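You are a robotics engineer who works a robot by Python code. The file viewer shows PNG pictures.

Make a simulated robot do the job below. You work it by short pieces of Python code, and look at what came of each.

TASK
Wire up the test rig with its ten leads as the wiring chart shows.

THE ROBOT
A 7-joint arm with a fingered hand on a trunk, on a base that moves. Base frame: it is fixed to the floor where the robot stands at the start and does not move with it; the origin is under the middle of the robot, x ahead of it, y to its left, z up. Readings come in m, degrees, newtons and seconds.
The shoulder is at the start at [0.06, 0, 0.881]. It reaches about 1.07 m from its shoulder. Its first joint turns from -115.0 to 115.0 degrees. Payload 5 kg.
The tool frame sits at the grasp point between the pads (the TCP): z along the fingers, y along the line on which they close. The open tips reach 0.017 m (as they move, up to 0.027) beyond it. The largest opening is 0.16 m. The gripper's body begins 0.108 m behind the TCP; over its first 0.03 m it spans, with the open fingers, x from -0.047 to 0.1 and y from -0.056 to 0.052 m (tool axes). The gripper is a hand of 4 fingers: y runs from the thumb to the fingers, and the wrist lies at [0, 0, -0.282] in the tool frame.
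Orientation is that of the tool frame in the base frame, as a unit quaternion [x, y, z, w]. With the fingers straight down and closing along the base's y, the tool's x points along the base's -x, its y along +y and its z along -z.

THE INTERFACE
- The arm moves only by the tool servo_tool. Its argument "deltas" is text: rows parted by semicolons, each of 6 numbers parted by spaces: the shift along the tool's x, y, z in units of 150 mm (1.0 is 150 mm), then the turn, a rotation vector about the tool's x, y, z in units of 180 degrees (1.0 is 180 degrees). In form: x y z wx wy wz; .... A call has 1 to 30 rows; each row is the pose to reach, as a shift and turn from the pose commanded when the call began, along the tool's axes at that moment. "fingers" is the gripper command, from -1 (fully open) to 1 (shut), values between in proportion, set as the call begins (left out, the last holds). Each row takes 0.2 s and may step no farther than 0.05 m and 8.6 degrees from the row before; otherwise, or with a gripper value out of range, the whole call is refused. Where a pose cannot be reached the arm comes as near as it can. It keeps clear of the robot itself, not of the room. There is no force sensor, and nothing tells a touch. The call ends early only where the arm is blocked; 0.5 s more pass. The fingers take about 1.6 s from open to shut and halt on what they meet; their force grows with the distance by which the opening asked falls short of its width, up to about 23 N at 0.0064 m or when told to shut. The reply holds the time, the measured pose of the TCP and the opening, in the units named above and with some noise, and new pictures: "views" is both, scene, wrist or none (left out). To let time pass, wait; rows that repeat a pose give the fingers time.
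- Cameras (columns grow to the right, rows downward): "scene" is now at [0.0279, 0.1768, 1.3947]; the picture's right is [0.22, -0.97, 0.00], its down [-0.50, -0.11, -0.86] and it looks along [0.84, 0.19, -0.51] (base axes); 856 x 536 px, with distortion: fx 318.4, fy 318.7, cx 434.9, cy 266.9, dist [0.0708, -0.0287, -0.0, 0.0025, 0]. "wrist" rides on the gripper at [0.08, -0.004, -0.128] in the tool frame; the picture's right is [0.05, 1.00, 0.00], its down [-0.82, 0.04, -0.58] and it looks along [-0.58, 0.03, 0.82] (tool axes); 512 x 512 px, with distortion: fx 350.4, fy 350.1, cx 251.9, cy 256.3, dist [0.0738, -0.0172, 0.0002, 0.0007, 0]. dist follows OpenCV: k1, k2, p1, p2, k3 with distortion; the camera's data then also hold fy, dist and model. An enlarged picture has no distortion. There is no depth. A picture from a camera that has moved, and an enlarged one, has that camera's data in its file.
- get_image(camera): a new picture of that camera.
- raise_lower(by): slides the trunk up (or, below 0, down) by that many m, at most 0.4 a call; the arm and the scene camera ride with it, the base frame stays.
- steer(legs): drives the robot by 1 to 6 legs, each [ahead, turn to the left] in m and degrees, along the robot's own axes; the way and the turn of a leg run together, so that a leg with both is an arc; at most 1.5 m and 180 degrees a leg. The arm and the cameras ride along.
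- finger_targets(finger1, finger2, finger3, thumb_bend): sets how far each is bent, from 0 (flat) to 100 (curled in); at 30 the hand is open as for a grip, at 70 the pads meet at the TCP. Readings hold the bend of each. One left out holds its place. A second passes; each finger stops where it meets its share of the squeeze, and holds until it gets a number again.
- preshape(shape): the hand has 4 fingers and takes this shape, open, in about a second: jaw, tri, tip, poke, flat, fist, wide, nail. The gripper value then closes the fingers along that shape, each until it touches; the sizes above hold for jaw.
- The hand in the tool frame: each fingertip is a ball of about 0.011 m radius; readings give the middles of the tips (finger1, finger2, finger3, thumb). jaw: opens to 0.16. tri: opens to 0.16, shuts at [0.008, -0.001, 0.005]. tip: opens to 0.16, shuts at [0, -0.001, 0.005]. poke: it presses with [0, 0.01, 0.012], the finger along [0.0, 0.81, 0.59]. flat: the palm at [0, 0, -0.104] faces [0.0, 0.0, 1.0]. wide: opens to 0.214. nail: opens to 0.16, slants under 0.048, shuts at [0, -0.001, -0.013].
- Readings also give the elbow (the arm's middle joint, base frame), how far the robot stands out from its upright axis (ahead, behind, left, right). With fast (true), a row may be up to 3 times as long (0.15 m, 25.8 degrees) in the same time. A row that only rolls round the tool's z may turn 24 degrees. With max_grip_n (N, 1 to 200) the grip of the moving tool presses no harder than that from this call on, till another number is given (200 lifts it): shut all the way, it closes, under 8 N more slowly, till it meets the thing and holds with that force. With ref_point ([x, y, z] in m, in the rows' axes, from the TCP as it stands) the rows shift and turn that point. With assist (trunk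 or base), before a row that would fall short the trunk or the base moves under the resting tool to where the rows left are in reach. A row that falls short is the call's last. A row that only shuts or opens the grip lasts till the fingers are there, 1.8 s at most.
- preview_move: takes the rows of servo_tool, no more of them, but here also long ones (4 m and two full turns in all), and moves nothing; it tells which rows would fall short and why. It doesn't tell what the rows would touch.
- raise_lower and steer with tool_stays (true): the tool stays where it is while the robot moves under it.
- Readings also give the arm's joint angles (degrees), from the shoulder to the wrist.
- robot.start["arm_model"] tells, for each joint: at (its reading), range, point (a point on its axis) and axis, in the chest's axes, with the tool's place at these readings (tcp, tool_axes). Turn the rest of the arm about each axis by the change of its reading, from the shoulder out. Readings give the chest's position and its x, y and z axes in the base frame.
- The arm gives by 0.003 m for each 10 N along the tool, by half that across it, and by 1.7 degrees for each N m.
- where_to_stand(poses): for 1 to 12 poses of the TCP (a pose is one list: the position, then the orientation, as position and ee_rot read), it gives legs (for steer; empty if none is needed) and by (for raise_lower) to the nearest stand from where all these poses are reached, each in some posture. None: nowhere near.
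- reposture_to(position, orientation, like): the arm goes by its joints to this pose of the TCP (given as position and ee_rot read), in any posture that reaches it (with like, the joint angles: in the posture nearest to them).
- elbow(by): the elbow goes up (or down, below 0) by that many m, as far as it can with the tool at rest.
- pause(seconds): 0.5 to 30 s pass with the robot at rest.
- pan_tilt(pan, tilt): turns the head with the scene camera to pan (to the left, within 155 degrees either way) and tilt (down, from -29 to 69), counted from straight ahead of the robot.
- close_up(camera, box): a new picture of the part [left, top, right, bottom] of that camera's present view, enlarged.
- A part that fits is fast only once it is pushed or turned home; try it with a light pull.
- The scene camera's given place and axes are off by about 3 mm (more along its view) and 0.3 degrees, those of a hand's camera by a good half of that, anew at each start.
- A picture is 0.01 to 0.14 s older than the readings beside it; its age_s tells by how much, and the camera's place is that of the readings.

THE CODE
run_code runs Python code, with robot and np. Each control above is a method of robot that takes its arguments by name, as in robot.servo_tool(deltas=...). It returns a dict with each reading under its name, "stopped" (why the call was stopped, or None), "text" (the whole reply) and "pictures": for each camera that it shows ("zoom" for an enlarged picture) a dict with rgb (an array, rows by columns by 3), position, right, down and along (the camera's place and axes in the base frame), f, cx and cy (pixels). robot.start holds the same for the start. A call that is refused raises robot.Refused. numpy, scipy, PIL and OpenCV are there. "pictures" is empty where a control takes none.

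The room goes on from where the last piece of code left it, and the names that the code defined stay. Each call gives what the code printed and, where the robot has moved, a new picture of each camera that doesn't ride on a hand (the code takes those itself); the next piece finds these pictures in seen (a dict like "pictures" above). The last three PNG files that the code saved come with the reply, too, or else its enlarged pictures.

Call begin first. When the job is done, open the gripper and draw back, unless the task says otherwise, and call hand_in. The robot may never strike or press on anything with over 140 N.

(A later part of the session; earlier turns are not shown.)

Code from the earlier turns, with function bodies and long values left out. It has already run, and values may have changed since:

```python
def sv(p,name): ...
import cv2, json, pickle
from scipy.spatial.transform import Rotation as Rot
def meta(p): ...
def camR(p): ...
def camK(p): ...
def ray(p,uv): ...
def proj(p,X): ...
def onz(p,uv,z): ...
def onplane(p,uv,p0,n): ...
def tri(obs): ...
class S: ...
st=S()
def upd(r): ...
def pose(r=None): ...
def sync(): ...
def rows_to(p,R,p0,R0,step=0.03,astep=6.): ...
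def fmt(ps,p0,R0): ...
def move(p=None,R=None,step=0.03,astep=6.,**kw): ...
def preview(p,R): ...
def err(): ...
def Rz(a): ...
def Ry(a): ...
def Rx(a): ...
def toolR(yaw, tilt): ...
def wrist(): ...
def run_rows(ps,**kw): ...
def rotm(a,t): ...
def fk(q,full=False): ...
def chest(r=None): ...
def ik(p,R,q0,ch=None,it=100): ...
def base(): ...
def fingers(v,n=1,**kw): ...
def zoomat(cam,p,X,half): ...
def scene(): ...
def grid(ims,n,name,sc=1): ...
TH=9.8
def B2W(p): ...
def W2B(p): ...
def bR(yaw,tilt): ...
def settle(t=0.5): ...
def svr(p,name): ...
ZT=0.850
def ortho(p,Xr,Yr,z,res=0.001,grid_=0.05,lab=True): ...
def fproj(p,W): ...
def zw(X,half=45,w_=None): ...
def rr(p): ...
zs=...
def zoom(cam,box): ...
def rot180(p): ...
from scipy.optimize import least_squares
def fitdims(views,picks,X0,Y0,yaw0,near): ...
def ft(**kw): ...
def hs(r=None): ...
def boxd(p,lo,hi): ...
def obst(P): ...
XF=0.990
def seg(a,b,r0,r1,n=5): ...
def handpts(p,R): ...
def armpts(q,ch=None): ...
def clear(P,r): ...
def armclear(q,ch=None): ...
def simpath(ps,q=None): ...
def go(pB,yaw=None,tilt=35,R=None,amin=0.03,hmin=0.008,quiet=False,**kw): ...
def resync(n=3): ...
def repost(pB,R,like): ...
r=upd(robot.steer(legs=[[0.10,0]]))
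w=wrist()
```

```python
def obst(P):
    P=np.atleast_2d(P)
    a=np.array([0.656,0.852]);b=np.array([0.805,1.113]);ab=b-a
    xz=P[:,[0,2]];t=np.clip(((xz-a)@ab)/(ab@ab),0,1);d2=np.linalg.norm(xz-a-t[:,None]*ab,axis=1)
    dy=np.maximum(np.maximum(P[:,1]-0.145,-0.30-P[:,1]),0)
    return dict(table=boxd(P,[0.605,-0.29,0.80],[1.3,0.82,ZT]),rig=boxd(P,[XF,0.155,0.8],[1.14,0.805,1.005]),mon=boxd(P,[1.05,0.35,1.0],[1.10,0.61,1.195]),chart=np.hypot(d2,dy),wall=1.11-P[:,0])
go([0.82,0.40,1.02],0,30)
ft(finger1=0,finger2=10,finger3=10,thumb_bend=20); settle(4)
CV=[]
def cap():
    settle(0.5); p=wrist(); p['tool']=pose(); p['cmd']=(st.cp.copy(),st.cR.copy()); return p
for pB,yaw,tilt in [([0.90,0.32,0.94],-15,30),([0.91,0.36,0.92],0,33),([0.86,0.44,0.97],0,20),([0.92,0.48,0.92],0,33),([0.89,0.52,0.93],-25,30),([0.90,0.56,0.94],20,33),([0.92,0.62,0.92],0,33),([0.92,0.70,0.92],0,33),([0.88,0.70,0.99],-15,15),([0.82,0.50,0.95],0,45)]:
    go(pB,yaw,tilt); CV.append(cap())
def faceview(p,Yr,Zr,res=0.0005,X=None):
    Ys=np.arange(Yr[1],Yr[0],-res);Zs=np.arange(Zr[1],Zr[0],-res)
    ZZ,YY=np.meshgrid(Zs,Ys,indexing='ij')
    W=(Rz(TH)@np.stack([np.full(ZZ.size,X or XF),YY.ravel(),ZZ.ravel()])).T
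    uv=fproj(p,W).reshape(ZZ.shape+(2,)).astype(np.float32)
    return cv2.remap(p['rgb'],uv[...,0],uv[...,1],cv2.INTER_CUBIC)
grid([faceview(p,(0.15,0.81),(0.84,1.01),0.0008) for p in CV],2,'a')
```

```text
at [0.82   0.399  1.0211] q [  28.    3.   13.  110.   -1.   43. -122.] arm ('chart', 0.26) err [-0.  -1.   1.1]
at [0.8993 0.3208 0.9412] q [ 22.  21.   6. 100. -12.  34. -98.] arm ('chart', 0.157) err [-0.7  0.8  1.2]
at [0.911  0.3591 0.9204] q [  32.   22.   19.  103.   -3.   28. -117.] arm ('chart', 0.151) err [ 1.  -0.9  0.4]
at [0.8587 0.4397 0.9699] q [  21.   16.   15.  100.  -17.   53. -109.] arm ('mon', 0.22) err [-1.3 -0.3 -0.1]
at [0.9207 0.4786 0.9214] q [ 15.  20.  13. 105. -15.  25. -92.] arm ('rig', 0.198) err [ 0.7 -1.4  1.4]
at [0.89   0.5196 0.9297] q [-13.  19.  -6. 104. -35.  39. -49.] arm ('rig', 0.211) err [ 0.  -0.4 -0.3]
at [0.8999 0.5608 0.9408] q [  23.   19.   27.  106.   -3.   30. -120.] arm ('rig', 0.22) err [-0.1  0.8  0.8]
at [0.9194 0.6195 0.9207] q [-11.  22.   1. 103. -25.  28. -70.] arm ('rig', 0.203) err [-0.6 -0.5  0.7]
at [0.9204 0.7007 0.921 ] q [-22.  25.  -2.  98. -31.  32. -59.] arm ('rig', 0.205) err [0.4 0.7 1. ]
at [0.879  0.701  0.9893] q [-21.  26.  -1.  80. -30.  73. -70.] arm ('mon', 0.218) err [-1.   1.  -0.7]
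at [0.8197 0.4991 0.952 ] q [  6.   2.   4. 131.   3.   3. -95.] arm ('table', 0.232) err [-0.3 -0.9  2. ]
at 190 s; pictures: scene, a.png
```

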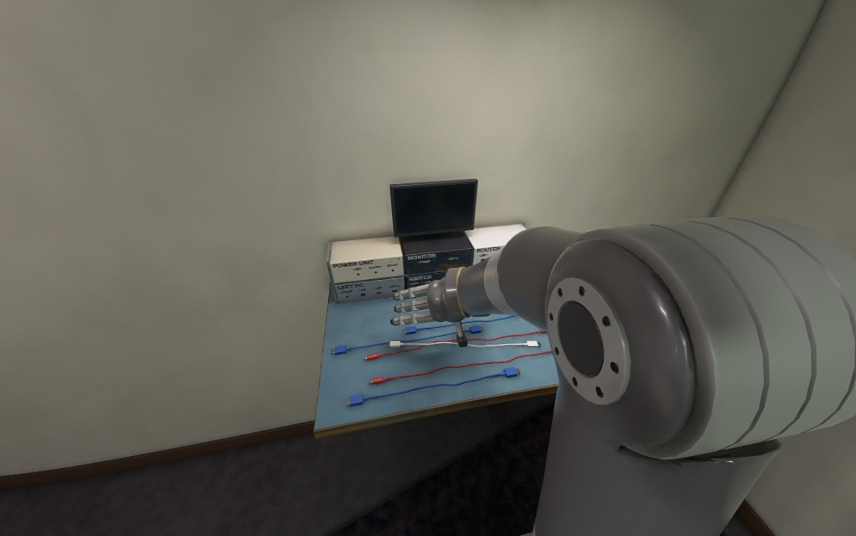

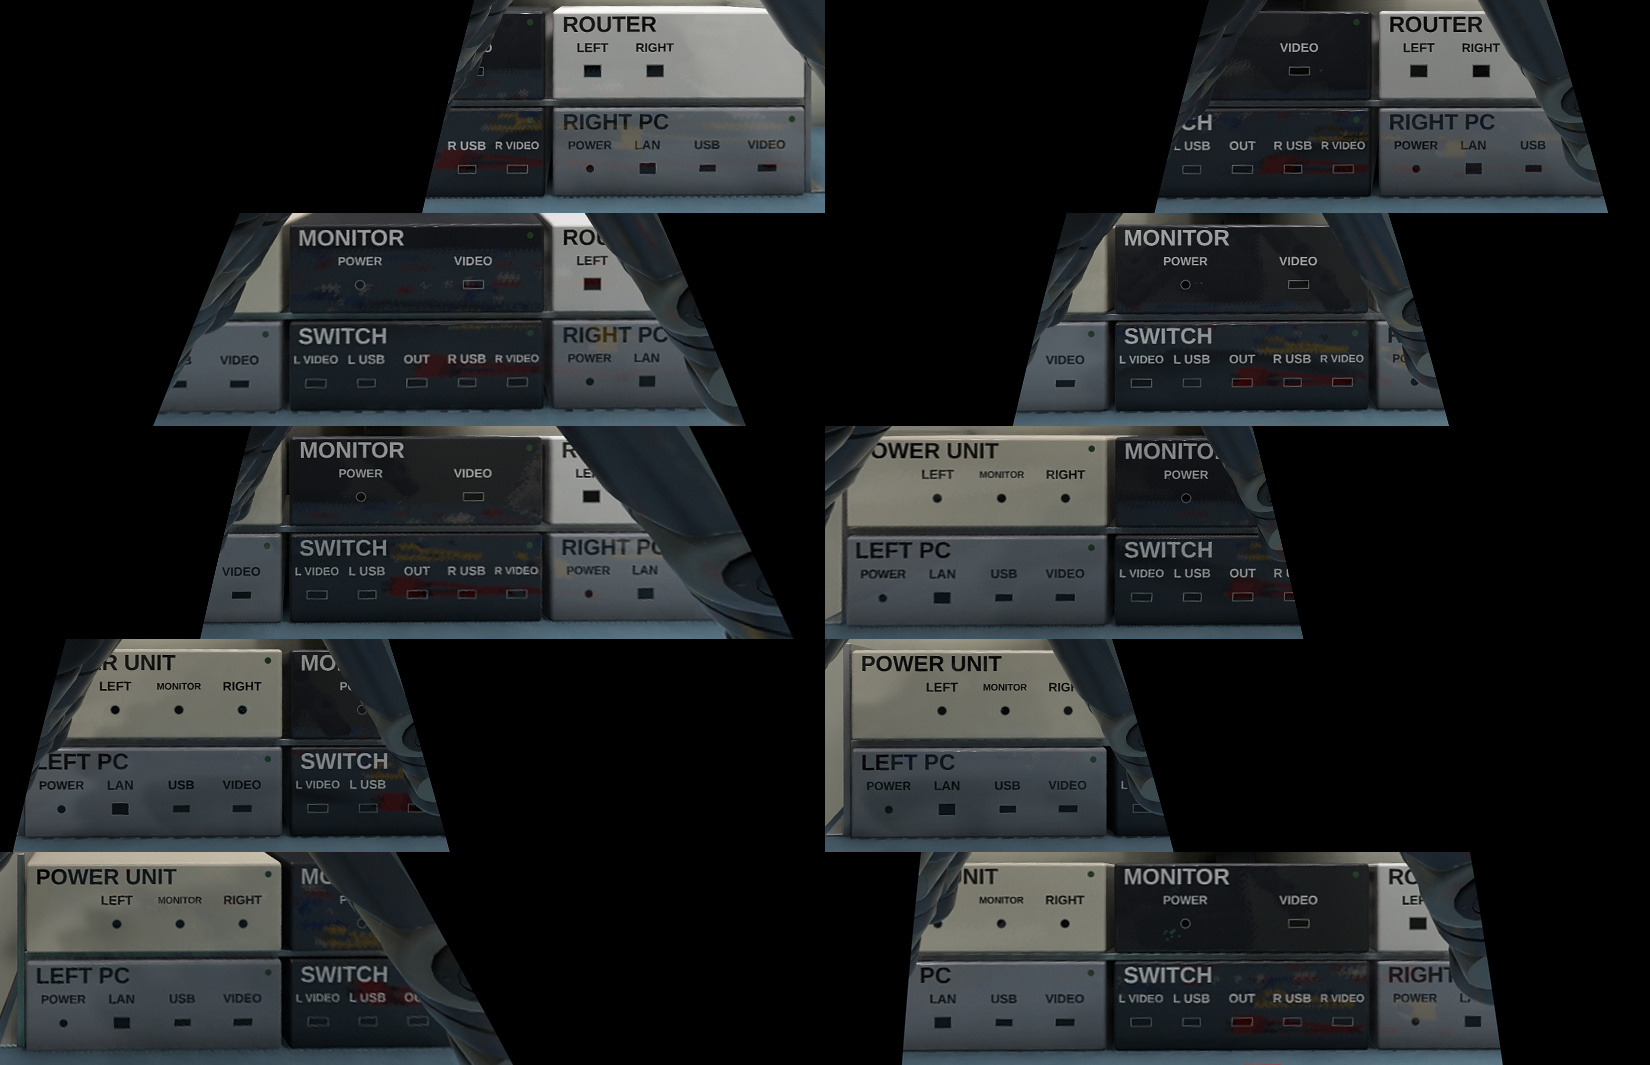

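```python
SOCK={'PU_L':('P',0.717,1),'PU_M':('P',0.667,1),'PU_R':('P',0.617,1),'M_P':('P',0.522,1),'M_V':('V',0.432,1),'R_L':('L',0.336,1),'R_R':('L',0.286,1),
'L_P':('P',0.760,0),'L_L':('L',0.713,0),'L_U':('U',0.665,0),'L_V':('V',0.618,0),'S_LV':('V',0.557,0),'S_LU':('U',0.517,0),'S_O':('V',0.477,0),'S_RU':('U',0.437,0),'S_RV':('V',0.397,0),'RP_P':('P',0.338,0),'RP_L':('L',0.292,0),'RP_U':('U',0.244,0),'RP_V':('V',0.197,0)}
SP={k:np.array([XF,v[1],0.953 if v[2] else 0.875]) for k,v in SOCK.items()}
ims=[]
for k,z_ in (('S_O',zs[3]),('S_RU',zs[3]),('RP_P',zs[4]),('RP_L',zs[5])):
    c=SP[k]; ims.append(faceview(z_,(c[1]-0.015,c[1]+0.015),(c[2]-0.012,c[2]+0.012),0.0001))
grid([np.clip(i*2.,0,255).astype(np.uint8) for i in ims],4,'a')
```

```text
at 190 s; pictures: a.png
```

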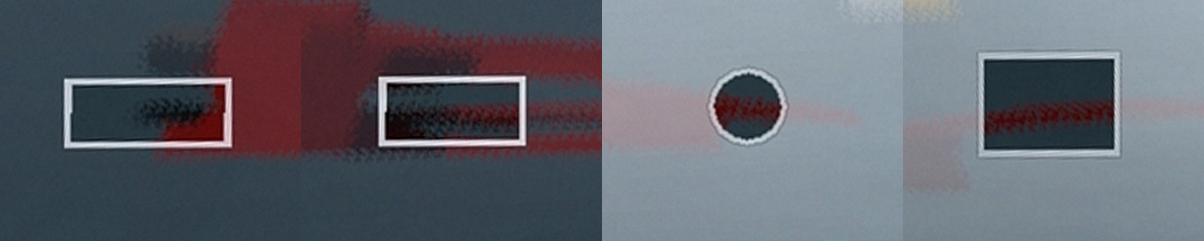

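```python
SD={'V':(15.4,5.6),'U':(13.4,5.7),'L':(12.9,9.2),'P':(6.4,6.4)}
def stempl(t,res):
    n=int(11/res); yy,xx=np.mgrid[-n:n+1,-n:n+1]*res; w_,h=SD[t]
    d=(np.hypot(xx,yy)-w_/2) if t=='P' else np.maximum(np.abs(xx)-w_/2,np.abs(yy)-h/2)
    a=np.exp(-((d-0.35)/0.3)**2); b=np.exp(-((d+0.9)/0.4)**2)
    return (a/a.sum()-b/b.sum()).astype(np.float32)
def detsock(p,k,rng=4.,res=0.1):
    c=SP[k]; h=(11+rng)/1000+1e-9
    uv=fproj(p,B2W(c))[0]; H_,W_=p['rgb'].shape[:2]
    if not(12<uv[0]<W_-12 and 12<uv[1]<H_-12): return None
    im=faceview(p,(c[1]-h,c[1]+h),(c[2]-h,c[2]+h),res/1000,c[0])[...,1].astype(np.float32)
    T=stempl(SOCK[k][0],res); m=cv2.matchTemplate(np.log(im+20),T,cv2.TM_CCORR)
    i,j=np.unravel_index(m.argmax(),m.shape); n=T.shape[0]//2
    P=np.array([c[0],c[1]+h-(j+n)*res/1000,c[2]+h-(i+n)*res/1000])
    return fproj(p,B2W(P))[0],float(m.max()),P
OB=[]
for i,p in enumerate(CV):
    out=[]
    for k in SOCK:
        d=detsock(p,k)
        if d is None: continue
        if d[1]>0.2: OB.append((i,k,d[0])); out.append(f"{k}:{d[1]:.2f}({(d[2][1]-SP[k][1])*1000:.1f},{(d[2][2]-SP[k][2])*1000:.1f})")
    print(i,' '.join(out))
# camera in tool frame as reported
for p in CV[:4]:
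    t,R=p['tool']; print(R.T@(p['position']-t), Rot.from_matrix(R.T@camR(p)).as_rotvec(degrees=True))
```

```text
0 M_V:0.33(-0.2,0.4) R_L:1.20(0.3,0.5) R_R:1.09(0.3,0.6) S_RU:1.09(-0.3,-0.2) S_RV:0.95(-0.5,0.0) RP_P:1.04(0.3,0.4) RP_L:0.91(0.2,0.6) RP_U:0.86(0.3,0.8) RP_V:0.82(-0.2,1.0)
1 M_V:1.33(-1.2,0.6) R_L:1.13(-0.7,0.5) R_R:1.37(-0.6,0.5) S_LU:0.73(0.0,-0.3) S_O:0.93(-0.6,-0.1) S_RU:1.25(-1.0,0.0) S_RV:1.00(-1.3,0.2) RP_P:0.94(-0.6,0.3) RP_L:0.80(-0.5,0.5) RP_U:0.81(-0.4,0.6)
2 PU_R:0.24(0.4,-2.2) M_P:0.78(0.4,-0.2) M_V:0.92(-0.4,0.2) R_L:1.11(0.4,0.5) L_V:0.71(0.8,-1.5) S_LV:0.53(0.7,-1.0) S_LU:0.46(0.2,-0.7) S_O:0.68(-0.1,-0.5) S_RU:0.49(-0.4,-0.2) S_RV:0.60(-0.6,0.0) RP_P:0.70(0.5,0.4) RP_L:0.63(0.6,0.7)
3 PU_R:0.25(-2.5,-2.4) M_P:1.40(0.0,0.1) M_V:1.12(-0.5,0.2) L_V:0.87(0.2,-1.0) S_LV:0.93(0.2,-0.7) S_LU:0.65(-0.2,-0.5) S_O:1.09(-0.5,-0.4) S_RU:0.97(-0.6,-0.1) S_RV:1.17(-0.6,0.0) RP_P:0.55(0.9,0.1)
4 M_P:1.15(-0.3,0.7) M_V:0.94(-0.4,0.8) R_L:1.20(1.2,1.0) L_V:0.98(-0.8,0.1) S_LV:0.74(-0.2,0.3) S_LU:0.76(-0.4,0.4) S_O:0.92(-0.4,0.6) S_RU:0.76(-0.3,0.8) S_RV:0.56(-0.2,0.9) RP_P:0.74(1.4,1.2) RP_L:0.62(1.8,1.4)
5 PU_L:0.83(3.5,-0.4) PU_M:1.15(2.1,-0.5) PU_R:1.07(1.1,-0.5) M_P:1.29(-0.6,-0.4) L_P:0.70(4.0,-2.3) L_L:0.78(3.7,-2.1) L_U:0.77(2.3,-2.0) L_V:0.80(0.1,-1.8) S_LV:0.76(0.1,-1.6) S_LU:0.92(-0.5,-1.5) S_O:1.06(-0.9,-1.3)
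6 PU_L:1.28(1.2,0.7) PU_M:1.08(0.3,0.7) PU_R:1.15(-0.4,0.7) M_P:0.69(-1.1,0.7) L_P:0.90(1.2,-0.8) L_L:0.94(1.1,-0.6) L_U:0.66(0.2,-0.4) L_V:0.69(-1.4,-0.3) S_LV:0.79(-0.9,-0.1) S_LU:0.69(-1.2,0.1) S_O:0.52(-1.3,0.2)
7 PU_L:1.05(-0.2,0.0) PU_M:1.25(-0.8,0.0) PU_R:0.98(-1.1,0.0) L_P:0.69(-0.7,-1.2) L_L:0.84(-0.2,-0.9) L_U:0.86(-0.8,-0.8) L_V:0.77(-2.1,-0.4) S_LV:0.37(-1.2,-0.1)
8 PU_L:0.85(-0.1,-0.3) PU_M:0.84(-0.7,-0.2) PU_R:0.81(-1.1,0.0) M_P:0.44(-1.2,0.3) L_P:0.85(-0.5,-1.7) L_L:0.71(0.0,-1.4) L_U:0.70(-0.7,-1.0) L_V:0.65(-1.9,-0.7) S_LV:0.33(-1.1,-0.2) S_LU:0.31(-1.2,-0.3) S_O:0.30(-1.1,0.2)
9 PU_L:0.59(3.1,-0.5) PU_M:0.96(2.3,0.0) PU_R:1.30(1.4,0.1) M_P:1.18(0.0,0.2) M_V:0.94(-0.7,0.2) R_L:1.00(0.0,0.2) L_L:0.78(3.1,-1.1) L_U:0.84(2.2,-1.1) L_V:0.79(0.4,-1.0) S_LV:0.66(0.5,-0.7) S_LU:0.58(0.1,-0.6) S_O:0.92(-0.4,-0.6) S_RU:0.69(-0.6,-0.4) S_RV:0.56(-0.9,-0.4) RP_P:0.59(0.0,-0.3) RP_L:0.76(0.0,-0.2)
[ 0.0793 -0.0052 -0.1283] [-28.0218 -26.7438  84.0378]
[ 0.081  -0.0055 -0.1301] [-28.1377 -26.6212  84.0705]
[ 0.081  -0.0048 -0.1302] [-28.0831 -26.7152  84.0178]
[ 0.0813 -0.0051 -0.1296] [-28.122  -26.7827  84.0678]
at 190 s; pictures: none, as the robot has not moved
```

```python
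OB=[]
for i,p in enumerate(CV):
    for k in SOCK:
        d=detsock(p,k,rng=5)
        if d is not None and d[1]>0.45: OB.append((i,k,d[0]))
keys=list(SOCK)
def camfix(p,dt,dr,extra=None):
    q=dict(p); R=camR(p); pos=np.array(p['position'])+R@dt; R2=R@Rot.from_rotvec(dr).as_matrix()
    if extra is not None: pos=pos+extra[:3]; R2=Rot.from_rotvec(extra[3:]).as_matrix()@R2
    q['position']=pos; q['right'],q['down'],q['along']=R2.T; return q
def unpack(v):
    dt,dr=v[:3]/1000,np.radians(v[3:6]); X0,sl=v[6:8]; yz=v[8:48].reshape(20,2)/1000
    S_={k:np.array([XF+X0/1000+np.radians(sl)*(SP[k][1]-0.48),SP[k][1]+yz[j,0],SP[k][2]+yz[j,1]]) for j,k in enumerate(keys)}
    return dt,dr,S_
def resid(v,pv):
    dt,dr,S_=unpack(v); cams=[]
    for i,p in enumerate(CV):
        ex=None if not pv else np.r_[v[48+6*i:51+6*i]/1000,np.radians(v[51+6*i:54+6*i])]
        cams.append(camfix(p,dt,dr,ex))
    r_=np.concatenate([(fproj(cams[i],B2W(S_[k]))[0]-uv)/0.15 for i,k,uv in OB])
    pri=np.r_[v[:3]/2.,v[3:6]/0.2]
    if pv: pri=np.r_[pri,(v[48:].reshape(-1,6)/np.array([.5,.5,.5,.06,.06,.06])).ravel()]
    return np.r_[r_,pri]
for pv in (False,True):
    o=least_squares(resid,np.zeros(48+(60 if pv else 0)),args=(pv,),loss='soft_l1')
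    print(pv,'rms px',np.sqrt(np.mean((o.fun[:2*len(OB)]*0.15)**2)),'cam',o.x[:6],'plane',o.x[6:8])
    if pv: print(o.x[48:].reshape(-1,6))
dt_,dr_,S_=unpack(o.x)
for k in keys: print(k,S_[k])
```

```text
False rms px 0.3934125430056564 cam [-2.2478 -2.0536  1.2055 -0.1088 -0.2019  0.0268] plane [-0.8223 -0.3903]
True rms px 0.07607839391570712 cam [-1.0603  0.0923  0.9567  0.0334 -0.1054  0.0037] plane [-0.0479 -0.4088]
[[ 0.172  -0.1443  0.0459  0.0512 -0.0015 -0.0021]
 [-0.2417  0.59   -0.0768 -0.0252 -0.0078 -0.0129]
 [ 0.0339 -0.1717  0.2571  0.0377  0.0042 -0.0404]
 [-0.4729 -0.2232  0.2732  0.0154 -0.0107 -0.0344]
 [-0.1367 -0.1965 -0.1415  0.0056  0.0385  0.0484]
 [ 0.3463  0.0371  0.1943 -0.0631 -0.071  -0.0346]
 [-0.0071  0.0824 -0.4963 -0.0136  0.0008  0.012 ]
 [-0.7566  0.189   0.2566  0.019   0.0139  0.0085]
 [ 0.204   0.1839 -0.3134 -0.0078  0.0039  0.0208]
 [ 0.9992 -0.1705 -0.0953  0.0013 -0.0124  0.0171]]
PU_L [0.9883 0.7155 0.9532]
PU_M [0.9886 0.6654 0.9531]
PU_R [0.989  0.6153 0.9531]
M_P [0.9897 0.5201 0.9531]
M_V [0.9903 0.4298 0.9532]
R_L [0.991  0.3345 0.9531]
R_R [0.9913 0.2843 0.9531]
L_P [0.988  0.7576 0.8749]
L_L [0.9883 0.7115 0.875 ]
L_U [0.9886 0.6633 0.8749]
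L_V [0.989  0.6152 0.8749]
S_LV [0.9894 0.5551 0.8749]
S_LU [0.9897 0.515  0.8749]
S_O [0.99   0.4749 0.8749]
S_RU [0.9903 0.4347 0.8749]
S_RV [0.9905 0.3946 0.8749]
RP_P [0.991  0.3365 0.8748]
RP_L [0.9913 0.2903 0.8748]
RP_U [0.9916 0.2421 0.8748]
RP_V [0.992  0.194  0.8747]
at 190 s; pictures: none, as the robot has not moved
```

```python
SW={k:B2W(v) for k,v in S_.items()}
TH=9.8+0.409
SP={k:W2B(v) for k,v in SW.items()}; XF=float(np.mean([v[0] for v in SP.values()])); print(XF,{k:round(v[1],4) for k,v in SP.items()})
def obst(P):
    P=np.atleast_2d(P)
    a=np.array([0.657,0.852]);b=np.array([0.806,1.113]);ab=b-a
    xz=P[:,[0,2]];t=np.clip(((xz-a)@ab)/(ab@ab),0,1);d2=np.linalg.norm(xz-a-t[:,None]*ab,axis=1)
    dy=np.maximum(np.maximum(P[:,1]-0.139,-0.30-P[:,1]),0)
    return dict(table=boxd(P,[0.607,-0.295,0.80],[1.3,0.815,ZT]),rig=boxd(P,[XF,0.148,0.8],[1.14,0.80,1.003]),mon=boxd(P,[1.053,0.34,1.0],[1.10,0.605,1.195]),chart=np.hypot(d2,dy),wall=1.113-P[:,0])
CT=np.mean([p['tool'][1].T@(camfix(p,dt_,dr_)['position']-p['tool'][0]) for p in CV],0)
CR=Rot.from_matrix([p['tool'][1].T@camR(camfix(p,dt_,dr_)) for p in CV]).mean().as_matrix(); print(CT)
def fixw(p):
    q=camfix(p,dt_,dr_); return q
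def wrist(): return fixw(robot.get_image(camera='wrist')['pictures']['wrist'])
def wzoom(box): return fixw(zoom('wrist',box))
def toolfromcam(p):
    R=camR(p)@CR.T; return p['position']-R@CT,R
def pnp(p,thr=0.45,verbose=False):
    ob=[]
    for k in SOCK:
        d=detsock(p,k,rng=3)
        if d is not None and d[1]>thr: ob.append((k,d[0]))
    if not ob: return p,0,0
    def f(v):
        q=camfix(p,np.zeros(3),np.zeros(3),np.r_[v[:3]/1000,np.radians(v[3:])])
        return np.r_[np.concatenate([(fproj(q,SW[k])[0]-uv)/(0.12*max(1,p['f']/700)) for k,uv in ob]),v[:3]/0.5,v[3:]/0.04]
    o=least_squares(f,np.zeros(6),loss='cauchy',f_scale=1.5)
    if verbose: print([k for k,_ in ob],o.x,np.round(o.fun[:-6],1))
    return camfix(p,np.zeros(3),np.zeros(3),np.r_[o.x[:3]/1000,np.radians(o.x[3:])]),len(ob),o.x
go([0.86,0.58,1.0],0,33)
ft(finger1=0,finger3=100,finger2=63,thumb_bend=63); settle(5); hs()
go([0.905,0.60,0.885],0,33)
for z in np.arange(0.874,0.8605,-0.0015):
    r=go([0.905,0.60,z],hmin=-0.01,quiet=True); settle(); w=wrist(); q,n,x=pnp(w)
    f_=np.array(st.r['fingertips'])
    print(round(z,4),'read',W2B(pose()[0]),'pnp',W2B(toolfromcam(q)[0]),n,f_[0,1:],f_[1,1:],f_[3,1:])
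go([0.905,0.60,0.885],hmin=-0.01)
```

```text
0.9933392638769314 {'PU_L': np.float64(0.7084), 'PU_M': np.float64(0.6583), 'PU_R': np.float64(0.6082), 'M_P': np.float64(0.513), 'M_V': np.float64(0.4227), 'R_L': np.float64(0.3274), 'R_R': np.float64(0.2772), 'L_P': np.float64(0.7505), 'L_L': np.float64(0.7045), 'L_U': np.float64(0.6563), 'L_V': np.float64(0.6082), 'S_LV': np.float64(0.548), 'S_LU': np.float64(0.5079), 'S_O': np.float64(0.4678), 'S_RU': np.float64(0.4277), 'S_RV': np.float64(0.3875), 'RP_P': np.float64(0.3294), 'RP_L': np.float64(0.2832), 'RP_U': np.float64(0.235), 'RP_V': np.float64(0.1869)}
[ 0.0797 -0.0058 -0.1289]
at [0.8608 0.5807 1.0013] q [ -6.   7.   4. 110. -20.  36. -82.] arm ('mon', 0.289) err [0.8 0.7 1.3]
w 0.1433 bend [0.0, 63.0, 95.0, 63.0] [[0.0306, 0.1265, -0.0177], [-0.0002, 0.0258, 0.0059], [-0.0301, -0.0265, -0.04], [-0.0003, -0.0268, 0.0039]]
at [0.9054 0.6002 0.8847] q [-13.  22.  -2. 109. -22.  20. -70.] arm ('table', 0.191) err [ 0.4  0.2 -0.3]
0.874 read [0.9054 0.6007 0.8741] pnp [0.905  0.6004 0.8739] 3 [ 0.1265 -0.0177] [0.0258 0.0059] [-0.0268  0.0039]
0.8725 read [0.9058 0.599  0.8727] pnp [0.9051 0.6003 0.8727] 3 [ 0.1265 -0.0177] [0.0258 0.0059] [-0.0268  0.0039]
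0.871 read [0.9053 0.6018 0.8716] pnp [0.9052 0.6007 0.8712] 3 [ 0.1265 -0.0177] [0.0258 0.0059] [-0.0268  0.0039]
0.8695 read [0.905  0.5994 0.8698] pnp [0.9052 0.6005 0.8696] 3 [ 0.1265 -0.0177] [0.0258 0.0059] [-0.0268  0.0039]
0.868 read [0.9053 0.5994 0.8698] pnp [0.9054 0.6001 0.8691] 3 [ 0.1265 -0.0177] [0.0258 0.0059] [-0.0258  0.0038]
0.8665 read [0.9049 0.6002 0.8691] pnp [0.9052 0.6013 0.869 ] 3 [ 0.1265 -0.0177] [0.0258 0.0059] [-0.0268  0.0034]
0.865 read [0.9049 0.6003 0.8693] pnp [0.9047 0.6002 0.8696] 3 [ 0.1265 -0.0177] [0.0258 0.0059] [-0.027   0.0045]
0.8635 read [0.9051 0.5953 0.8718] pnp [0.9052 0.5963 0.8705] 3 [ 0.1265 -0.0177] [0.0242 0.0074] [-0.0239  0.0062]
0.862 read [0.9044 0.5965 0.8708] pnp [0.9046 0.5961 0.8707] 3 [ 0.1265 -0.0177] [0.0291 0.0069] [-0.0253  0.0072]
at [0.9049 0.5999 0.8854] q [-12.  22.  -2. 109. -22.  21. -69.] arm ('table', 0.192) err [-0.1 -0.1  0.4]
at 211 s; pictures: scene
```

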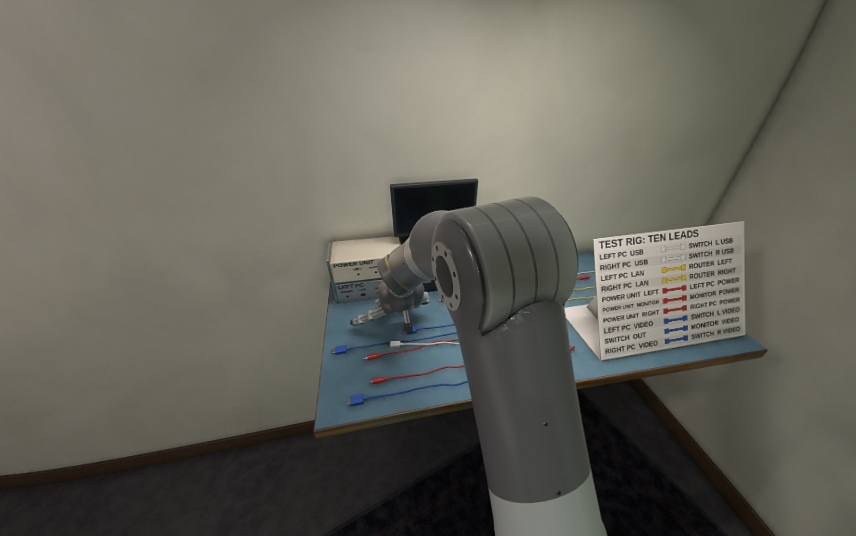

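```python
def rotpix(p): return rot180(p)
def zat(p,Xb,half=43):
    uv=fproj(p,B2W(Xb))[0]; return wzoom([uv[0]-half,uv[1]-half,uv[0]+half,uv[1]+half])
def withpose(z,q):
    z=dict(z)
    for k in('position','right','down','along'): z[k]=q[k]
    return z
ft(finger2=35,thumb_bend=35)
MV={'P':[],'L':[],'V':[]}
for pB,yaw,tilt in [([0.86,0.45,0.90],0,36),([0.86,0.45,0.96],0,5),([0.89,0.47,0.91],-35,25)]:
    go([0.86,0.5,0.95],0,30,quiet=True)
    go(pB,yaw,tilt,hmin=0.0); settle(); w=wrist(); q,n,x=pnp(w); print(n,x)
    for t,Xb in (('P',[0.945,0.46,0.857]),('L',[0.871,0.43,0.857]),('V',[0.804,0.405,0.857])):
        uv=fproj(q,B2W(Xb))[0]
        if 40<uv[0]<470 and 40<uv[1]<470: MV[t].append(rot180(withpose(zat(q,Xb,50),q)))
print({k:len(v) for k,v in MV.items()})
grid(MV['P']+MV['L']+MV['V'],3,'a')
```

```text
at [0.8601 0.4502 0.9014] q [  19.   14.   13.  120.    3.   13. -107.] arm ('table', 0.212) err [0.1 0.2 1.4]
7 [-1.1807  0.5997 -0.5426 -0.0187  0.0044  0.0173]
at [0.8597 0.4493 0.9596] q [   9.   25.    5.   85.  -24.   77. -116.] arm ('mon', 0.152) err [-0.3 -0.7 -0.4]
5 [-1.6354  0.2274  0.1426 -0.0137 -0.0001  0.0618]
at [0.8899 0.4693 0.9112] q [-12.  23. -10. 100. -29.  45. -51.] arm ('rig', 0.184) err [-0.1 -0.7  1.2]
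11 [ 0.5987  0.5451 -1.2217  0.0662  0.0181  0.1029]
{'P': 3, 'L': 3, 'V': 0}
at 222 s; pictures: scene, a.png
```

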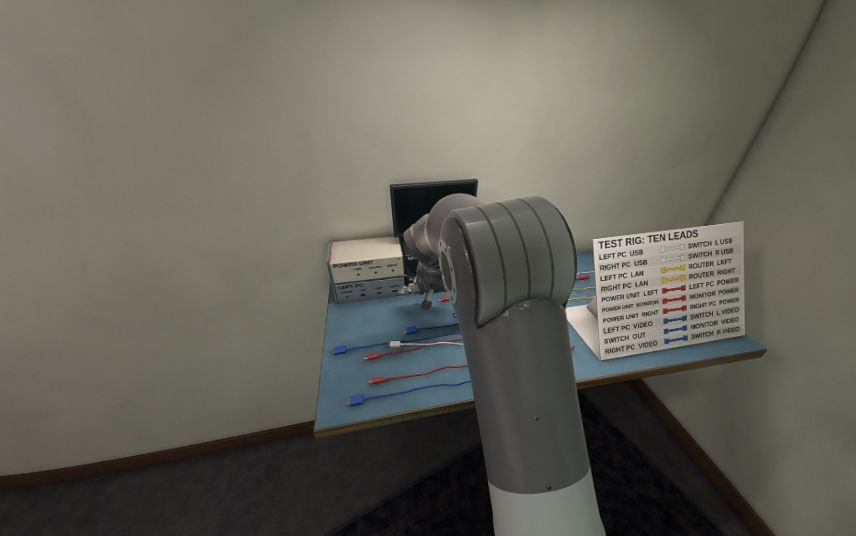

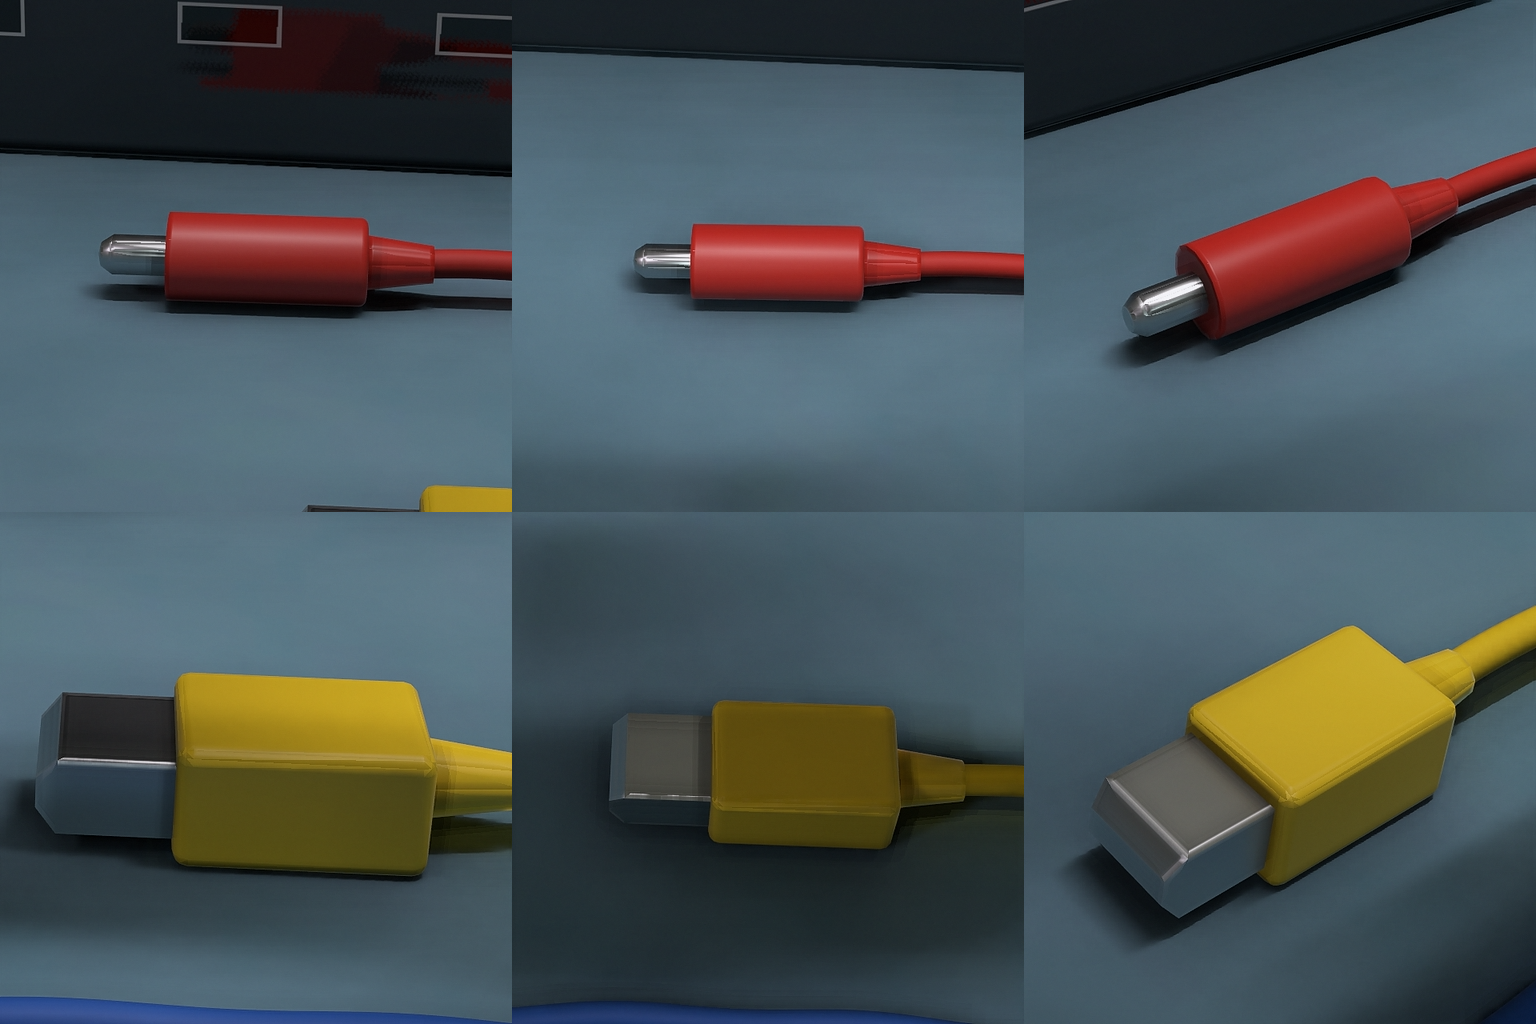

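```python
DIM={'V':dict(L=27.5,W=19.5,H=11,ML=9.2,MW=14,MH=4.5),'U':dict(L=26,W=16,H=8.5,ML=9.5,MW=12,MH=4.5),'L':dict(L=24,W=15,H=12.5,ML=13.5,MW=11.5,MH=8),'P':dict(L=28,W=12,H=12,ML=9,MW=5.5,MH=5.5)}
_s=np.array([[np.cos(a)*np.cos(b),np.sin(a)*np.cos(b),np.sin(b)] for a in np.linspace(0,np.pi/2,5) for b in np.linspace(0,np.pi/2,5)])
_sg=np.array([[a,b,c] for a in(-1,1) for b in(-1,1) for c in(-1,1)])
_an=np.linspace(0,2*np.pi,48,endpoint=False)
def ring(x,r): return np.stack([np.full(48,x),r*np.cos(_an),r*np.sin(_an)],1)
def parts(t,d=None):
    d=d or DIM[t]; L,W,H,ML,MW,MH=[d[k] for k in('L','W','H','ML','MW','MH')]
    if t=='P':
        body=np.vstack([ring(0,W/2-.6),ring(-.6,W/2),ring(-L+.8,W/2),ring(-L,W/2-.8)]); met=np.vstack([ring(0,MW/2),ring(ML-1.8,MW/2),ring(ML,MW/2-1.2)])
    else:
        r=1.3; body=np.vstack([s*(np.array([L/2-r,W/2-r,H/2-r])+r*_s) for s in _sg])-[L/2,0,0]
        c=d.get('C',1.9); cz=d.get('CZ',1.3); cy=d.get('CY',0.5)
        met=np.array([[x,a*w_,b*h] for x,w_,h in((0,MW/2,MH/2),(ML-c,MW/2,MH/2),(ML,MW/2-cy,MH/2-cz)) for a in(-1,1) for b in(-1,1)])
    boot=np.vstack([ring(-L,3.7),ring(-L-9,2.5)])
    return body/1000,met/1000,boot/1000
def plugness(rgb,t):
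    f=cv2.GaussianBlur(rgb.astype(np.float32),(0,0),0.8); R,G,B=f[...,0],f[...,1],f[...,2]
    if t=='P': v=((R-G)/(R+G+10)-0.17)/0.1
    elif t=='L': m=np.minimum(R,G); v=((m-B)/(m+B+10)-0.17)/0.12
    elif t=='V': v=np.minimum(((B-G)/(B+G+10)-0.165)/0.05,((B-R)/(B+R+10)-0.25)/0.06)
    else: v=np.minimum(((R-B)/(R+B+10)+0.06)/0.04,(R-st.wthr)/15)
    return 1/(1+np.exp(-np.clip(2*v,-20,20)))
st.wthr=75
def samp(im,pts): 
    pts=np.asarray(pts,np.float32); return cv2.remap(im,pts[...,0],pts[...,1],cv2.INTER_LINEAR,borderMode=cv2.BORDER_REPLICATE)
def hull(uv): return cv2.convexHull(uv.astype(np.float32),returnPoints=False,clockwise=False)[:,0]
def inside(poly,pts,m=0):
    poly=poly.astype(np.float32); return np.array([cv2.pointPolygonTest(poly,(float(a),float(b)),True)>-m for a,b in pts])
def outline(uv,sp=5):
    h=hull(uv); A=h;B_=np.roll(h,-1); e=uv[B_]-uv[A]; l=np.linalg.norm(e,axis=1); cs=np.r_[0,np.cumsum(l)]
    s=np.arange(sp/2,cs[-1],sp); i=np.searchsorted(cs,s)-1; t=(s-cs[i])/l[i]
    n=np.stack([e[i,1],-e[i,0]],1)/l[i,None]; p=uv[A[i]]+t[:,None]*e[i]
    if ((p-uv.mean(0))*n).sum()<0: n=-n
    return A[i],B_[i],t,p,n
def fingermask(p,ftips=None,m=0.0012):
    # discs of the two pinching fingers, in this picture
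    t,R=toolfromcam(p.get('raw',p)); f_=np.array(ftips if ftips is not None else st.r['fingertips']); out=[]
    for c,d,r0,r1 in((f_[1],np.array([0,0.019,-0.02]),0.0102,0.0125),(f_[3],np.array([0,-0.014,-0.022]),0.0118,0.0145)):
        for s in np.linspace(0,1.6,7):
            X=t+R@(c+d*s); zc=(X-p['position'])@p['along']; out.append((*fproj(p,X)[0],(r0+(r1-r0)*min(s,1)+m)*p['f']/zc))
    return np.array(out)
def fitplug(views,t,p0,R0,free='xyzYPR',dims=(),ranges=(30,20,12,8,5,4,4),masks=None,prior=None,usemetal=True,d0=None):
    d=dict(d0 or DIM[t]); p0=np.array(p0,float); R0=np.array(R0)
    PL=[plugness(v['rgb'],t) for v in views]; GR=[np.log(cv2.GaussianBlur(v['rgb'].astype(np.float32),(0,0),0.8)+25) for v in views]
    def unp(x):
        a=dict(zip(list(free)+list(dims),x)); dd=dict(d)
        for k in dims: dd[k]=d[k]+a[k] if k not in free or len(k)>1 or True else 0
        if t=='P': dd['H']=dd['W']; dd['MH']=dd['MW']
        return p0+Rz(TH)@np.array([a.get(k,0) for k in'xyz'])/1000, Rz(a.get('Y',0))@R0@Ry(a.get('P',0))@Rx(a.get('R',0)), dd
    x=np.zeros(len(free)+len(dims)); info=None
    for it,rg in enumerate(ranges):
        p,R,dd=unp(x); pt=parts(t,dd); C=[]
        for vi,v in enumerate(views):
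            uv=[fproj(v,p+q@R.T) for q in pt]; H_,W_=v['rgb'].shape[:2]
            behind=(np.array(v['position'])-p)@R[:,0]<0
            for pi in((0,1,2) if usemetal and rg<=8 else (0,2)):
                A,B_,tt,pp,n=outline(uv[pi]); ok=(pp>3).all(1)&(pp[:,0]<W_-4)&(pp[:,1]<H_-4)
                if pi==0:
                    ok&=~inside(uv[2][hull(uv[2])],pp,4)
                    if not behind: ok&=~inside(uv[1][hull(uv[1])],pp,4)
                    cab=fproj(v,p+np.vstack([ring(-dd['L']-5,3.),ring(-dd['L']-25,4.)])/1000@R.T); ok&=~inside(cab[hull(cab)],pp,2)
                else:
                    ok&=~inside(uv[0][hull(uv[0])],pp,4)
                    if pi==2: ok&=(A<48)!=(B_<48)
                if masks is not None and masks[vi] is not None:
                    M=masks[vi]; ok&=(np.linalg.norm(pp[:,None]-M[None,:,:2],axis=2)>M[None,:,2]).all(1)
                if not ok.any(): continue
                A,B_,tt,pp,n=A[ok],B_[ok],tt[ok],pp[ok],n[ok]
                s=np.arange(-rg-2,rg+2.01,0.5); Q=pp[:,None]+s[None,:,None]*n[:,None]
                g=samp(GR[vi],Q); g=np.linalg.norm(g[:,6:-2]-g[:,2:-6],axis=2); s2=s[4:-4]
                if pi==1: sc=g*np.exp(-(s2/(rg*1.2))**2); thr=0.15
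                else:
                    pl=samp(PL[vi],Q)
                    if t=='U' : sc=pl[:,:-8]*g*(1.25-pl[:,8:])*np.exp(-(s2/(rg*1.5))**2); thr=0.08
                    else: sc=(pl[:,:-8]-pl[:,8:])*(0.3+np.minimum(g,0.7))*np.exp(-(s2/(rg*2))**2); thr=0.15
                sc=cv2.blur(sc.astype(np.float32),(3,1)); j=sc.argmax(1); good=sc.max(1)>thr
                C.append((vi,pi,A[good],B_[good],tt[good],(pp+s2[j][:,None]*n)[good],n[good]))
        def f(x):
            p,R,dd=unp(x); pt=parts(t,dd); out=[]
            for vi,pi,A,B_,tt,e,n in C:
                X=pt[pi][A]*(1-tt[:,None])+pt[pi][B_]*tt[:,None]
                if len(X): out.append(((fproj(views[vi],p+X@R.T)-e)*n).sum(1)*(1 if pi==0 else 0.7 if pi==1 else 0.4))
            pr=prior(p,R) if prior else np.zeros(0)
            return np.r_[np.concatenate(out),pr,x*0.01]
        o=least_squares(f,x,loss='soft_l1' if rg>10 else 'cauchy',f_scale=max(1,rg/5),diff_step=None); x=o.x
    p,R,dd=unp(x); n_=sum(len(c[2]) for c in C); rs=np.abs(o.fun[:n_])
    return dict(p=p,R=R,d=dd,t=t,C=C,med=float(np.median(rs)),inl=int((rs<1.5).sum()),n=n_)
def overlay(v,F,vi=0,gain=1.0,extra=None):
    im=np.clip(v['rgb']*float(gain),0,255).astype(np.uint8).copy()
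    for q,c in zip(parts(F['t'],F['d']),((0,255,0),(255,0,255),(0,255,255))):
        uv=fproj(v,F['p']+q@F['R'].T); cv2.polylines(im,[np.round(uv[hull(uv)]*16).astype(np.int32)],True,c,1,cv2.LINE_AA,4)
    for c in F.get('C',[]):
        if c[0]==vi:
            for e in c[5]: cv2.circle(im,tuple(np.round(e).astype(int)),1,(255,255,255),-1)
    return im
def ypr(R): 
    e=Rot.from_matrix(Rz(-TH)@R).as_euler('ZYX',degrees=True); return np.round([e[0],-e[1],e[2]],1)   # yaw, pitch up, roll
def show(F): print(F['t'],'front',W2B(F['p']),'yaw,pitchup,roll',ypr(F['R']),'med %.2f inl %d/%d'%(F['med'],F['inl'],F['n']))
ims=[]
for t,Xb in (('P',[0.946,0.474,0.857]),('L',[0.870,0.440,0.857])):
    F=fitplug(MV[t],t,B2W(Xb),Rz(TH+91),free='xyzYP',ranges=(40,30,20,12,8))
    F=fitplug(MV[t],t,F['p'],F['R'],free='xyzYP',dims=('L','W','ML','MW')+(('H','MH') if t!='P' else ()),ranges=(10,8,6,4,4)); show(F); print(F['d'],'bottom',F['p'][2]-F['d']['H']/2000)
    ims+=[overlay(v,F,i) for i,v in enumerate(MV[t])]
grid(ims,3,'a')
```

```text
P front [0.9437 0.4715 0.857 ] yaw,pitchup,roll [92.4  0.2  0. ] med 0.13 inl 431/435
{'L': np.float64(27.301834411692955), 'W': np.float64(12.006540810259043), 'H': np.float64(12.006540810259043), 'ML': np.float64(9.060296201337007), 'MW': np.float64(5.447839391084517), 'MH': np.float64(5.447839391084517)} bottom 0.8510195854735255
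L front [0.8703 0.4376 0.8572] yaw,pitchup,roll [90.7 -0.2  0. ] med 0.49 inl 472/516
{'L': np.float64(23.987093092353113), 'W': np.float64(14.731053173986147), 'H': np.float64(13.17824125492047), 'ML': np.float64(13.094771592097702), 'MW': np.float64(11.612570935302797), 'MH': np.float64(8.148466981269195)} bottom 0.8505685284231471
at 222 s; pictures: a.png
```

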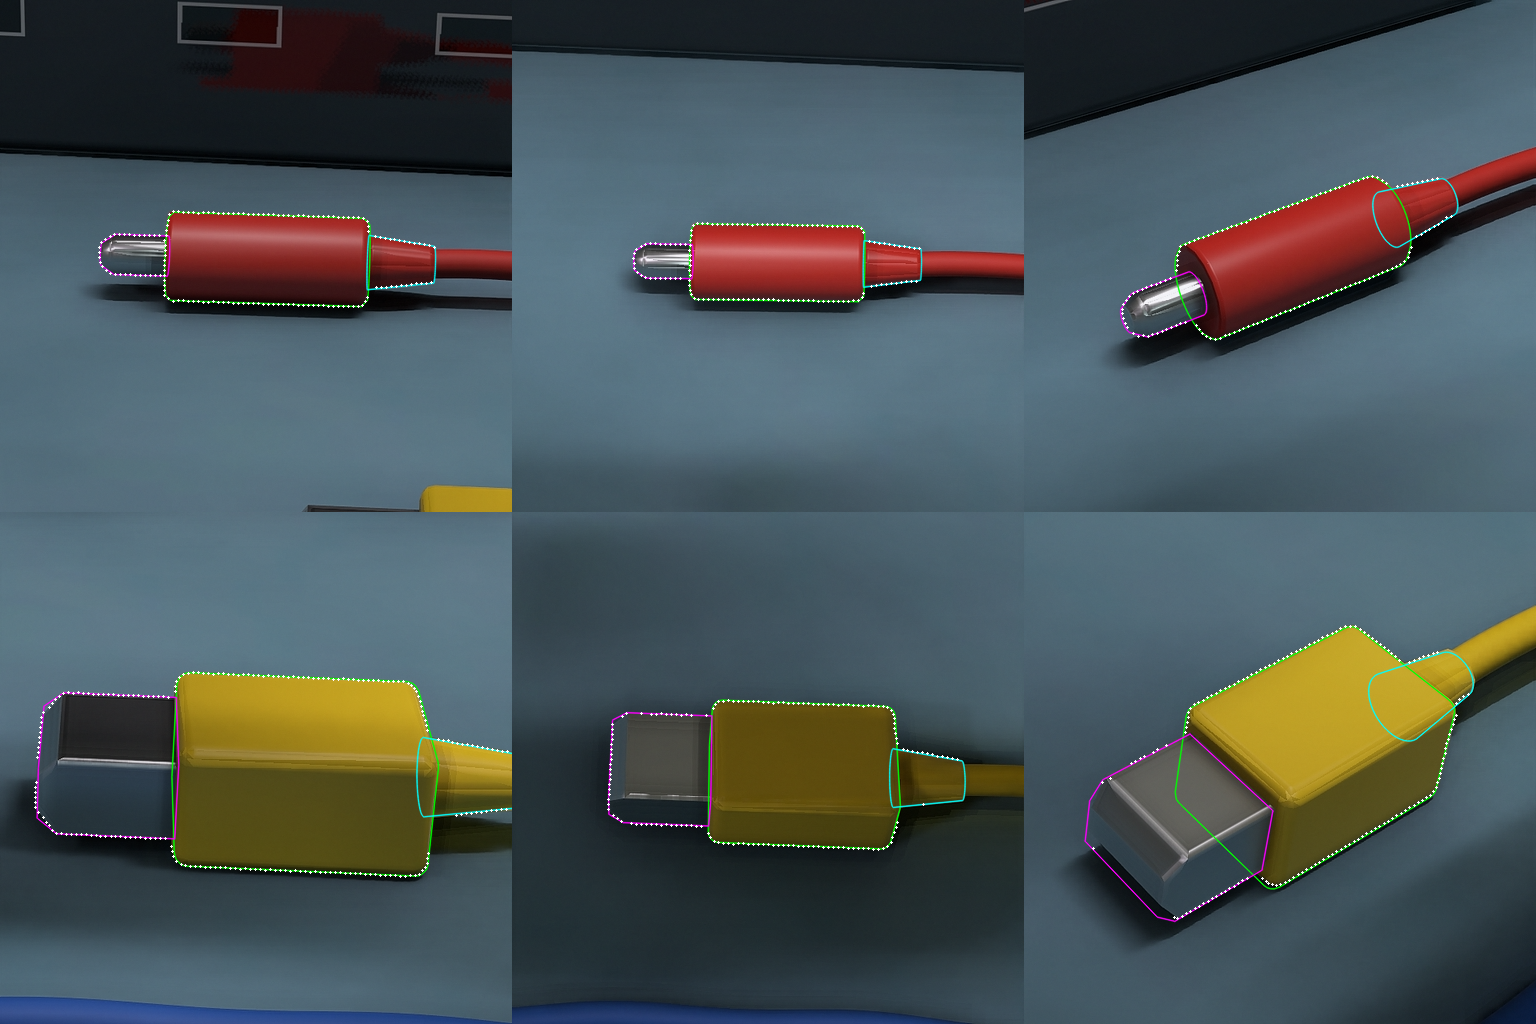

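```python
ZT=0.851
DIM['P'].update(L=27.3,W=12,H=12,ML=9.05,MW=5.45,MH=5.45); DIM['L'].update(L=24,W=14.8,H=13,ML=13,MW=11.6,MH=8.1,C=2.1,CZ=2.0,CY=0.3)
MV['V']=[];MV['U']=[]
for t,Xb,poses in (('V',[0.804,0.405,0.857],[([0.80,0.41,0.90],0,30),([0.80,0.41,0.93],0,-5),([0.81,0.41,0.90],-60,25)]),('U',[0.728,0.275,0.855],[([0.73,0.28,0.90],-60,25),([0.74,0.28,0.90],-10,30),([0.73,0.28,0.93],-10,-5)])):
    for pB,yaw,tilt in poses:
        go(W2B(st.cp)+[0,0,0.03],quiet=True)
        go(np.array(pB)+[0,0,0.03],yaw,tilt,quiet=True); go(pB,quiet=True); settle(); w=wrist(); q,n,x=pnp(w); print(n,x,armclear(st.r['joint angles']))
        MV[t].append(rot180(withpose(zat(q,Xb,58),q)))
ims=[]
for t,Xb,yw in (('V',[0.804,0.393,0.8565],-90),('U',[0.728,0.262,0.855],-100)):
    F=fitplug(MV[t],t,B2W(Xb),Rz(TH+yw),free='xyzYP',ranges=(40,30,20,12,8))
    F=fitplug(MV[t],t,F['p'],F['R'],free='xyzYP',dims=('L','W','ML','MW','H','MH'),ranges=(10,8,6,4,4)); show(F); print({k:round(float(v),2) for k,v in F['d'].items()},'bottom',F['p'][2]-F['d']['H']/2000)
    ims+=[overlay(v,F,i) for i,v in enumerate(MV[t])]
grid(ims,3,'a')
```

```text
10 [ 0.0215 -0.587   0.6565 -0.0514 -0.0289 -0.0187] ('table', 0.229)
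4 [ 0.344   0.2809  0.5814  0.014  -0.0166  0.0111] ('mon', 0.163)
4 [ 0.9381  0.3457 -1.0054  0.0161 -0.0037  0.044 ] ('table', 0.217)
1 [ 0.0154 -0.2818  0.974  -0.0087 -0.0158 -0.01  ] ('table', 0.218)
5 [-0.4645  0.2174  0.1635  0.1309  0.0059  0.0085] ('chart', 0.188)
3 [-0.1245 -0.3772  0.4709 -0.0215 -0.013  -0.0044] ('chart', 0.122)
V front [0.8052 0.391  0.856 ] yaw,pitchup,roll [-90.2   0.3   0. ] med 0.63 inl 450/566
{'L': 26.99, 'W': 19.73, 'H': 11.35, 'ML': 9.16, 'MW': 13.9, 'MH': 4.9} bottom 0.8503505144029123
U front [0.7261 0.2606 0.8549] yaw,pitchup,roll [-100.9    0.5    0. ] med 0.50 inl 505/566
{'L': 26.11, 'W': 15.9, 'H': 8.9, 'ML': 9.06, 'MW': 11.41, 'MH': 5.62} bottom 0.8504576930995387
at 248 s; pictures: scene, a.png
```

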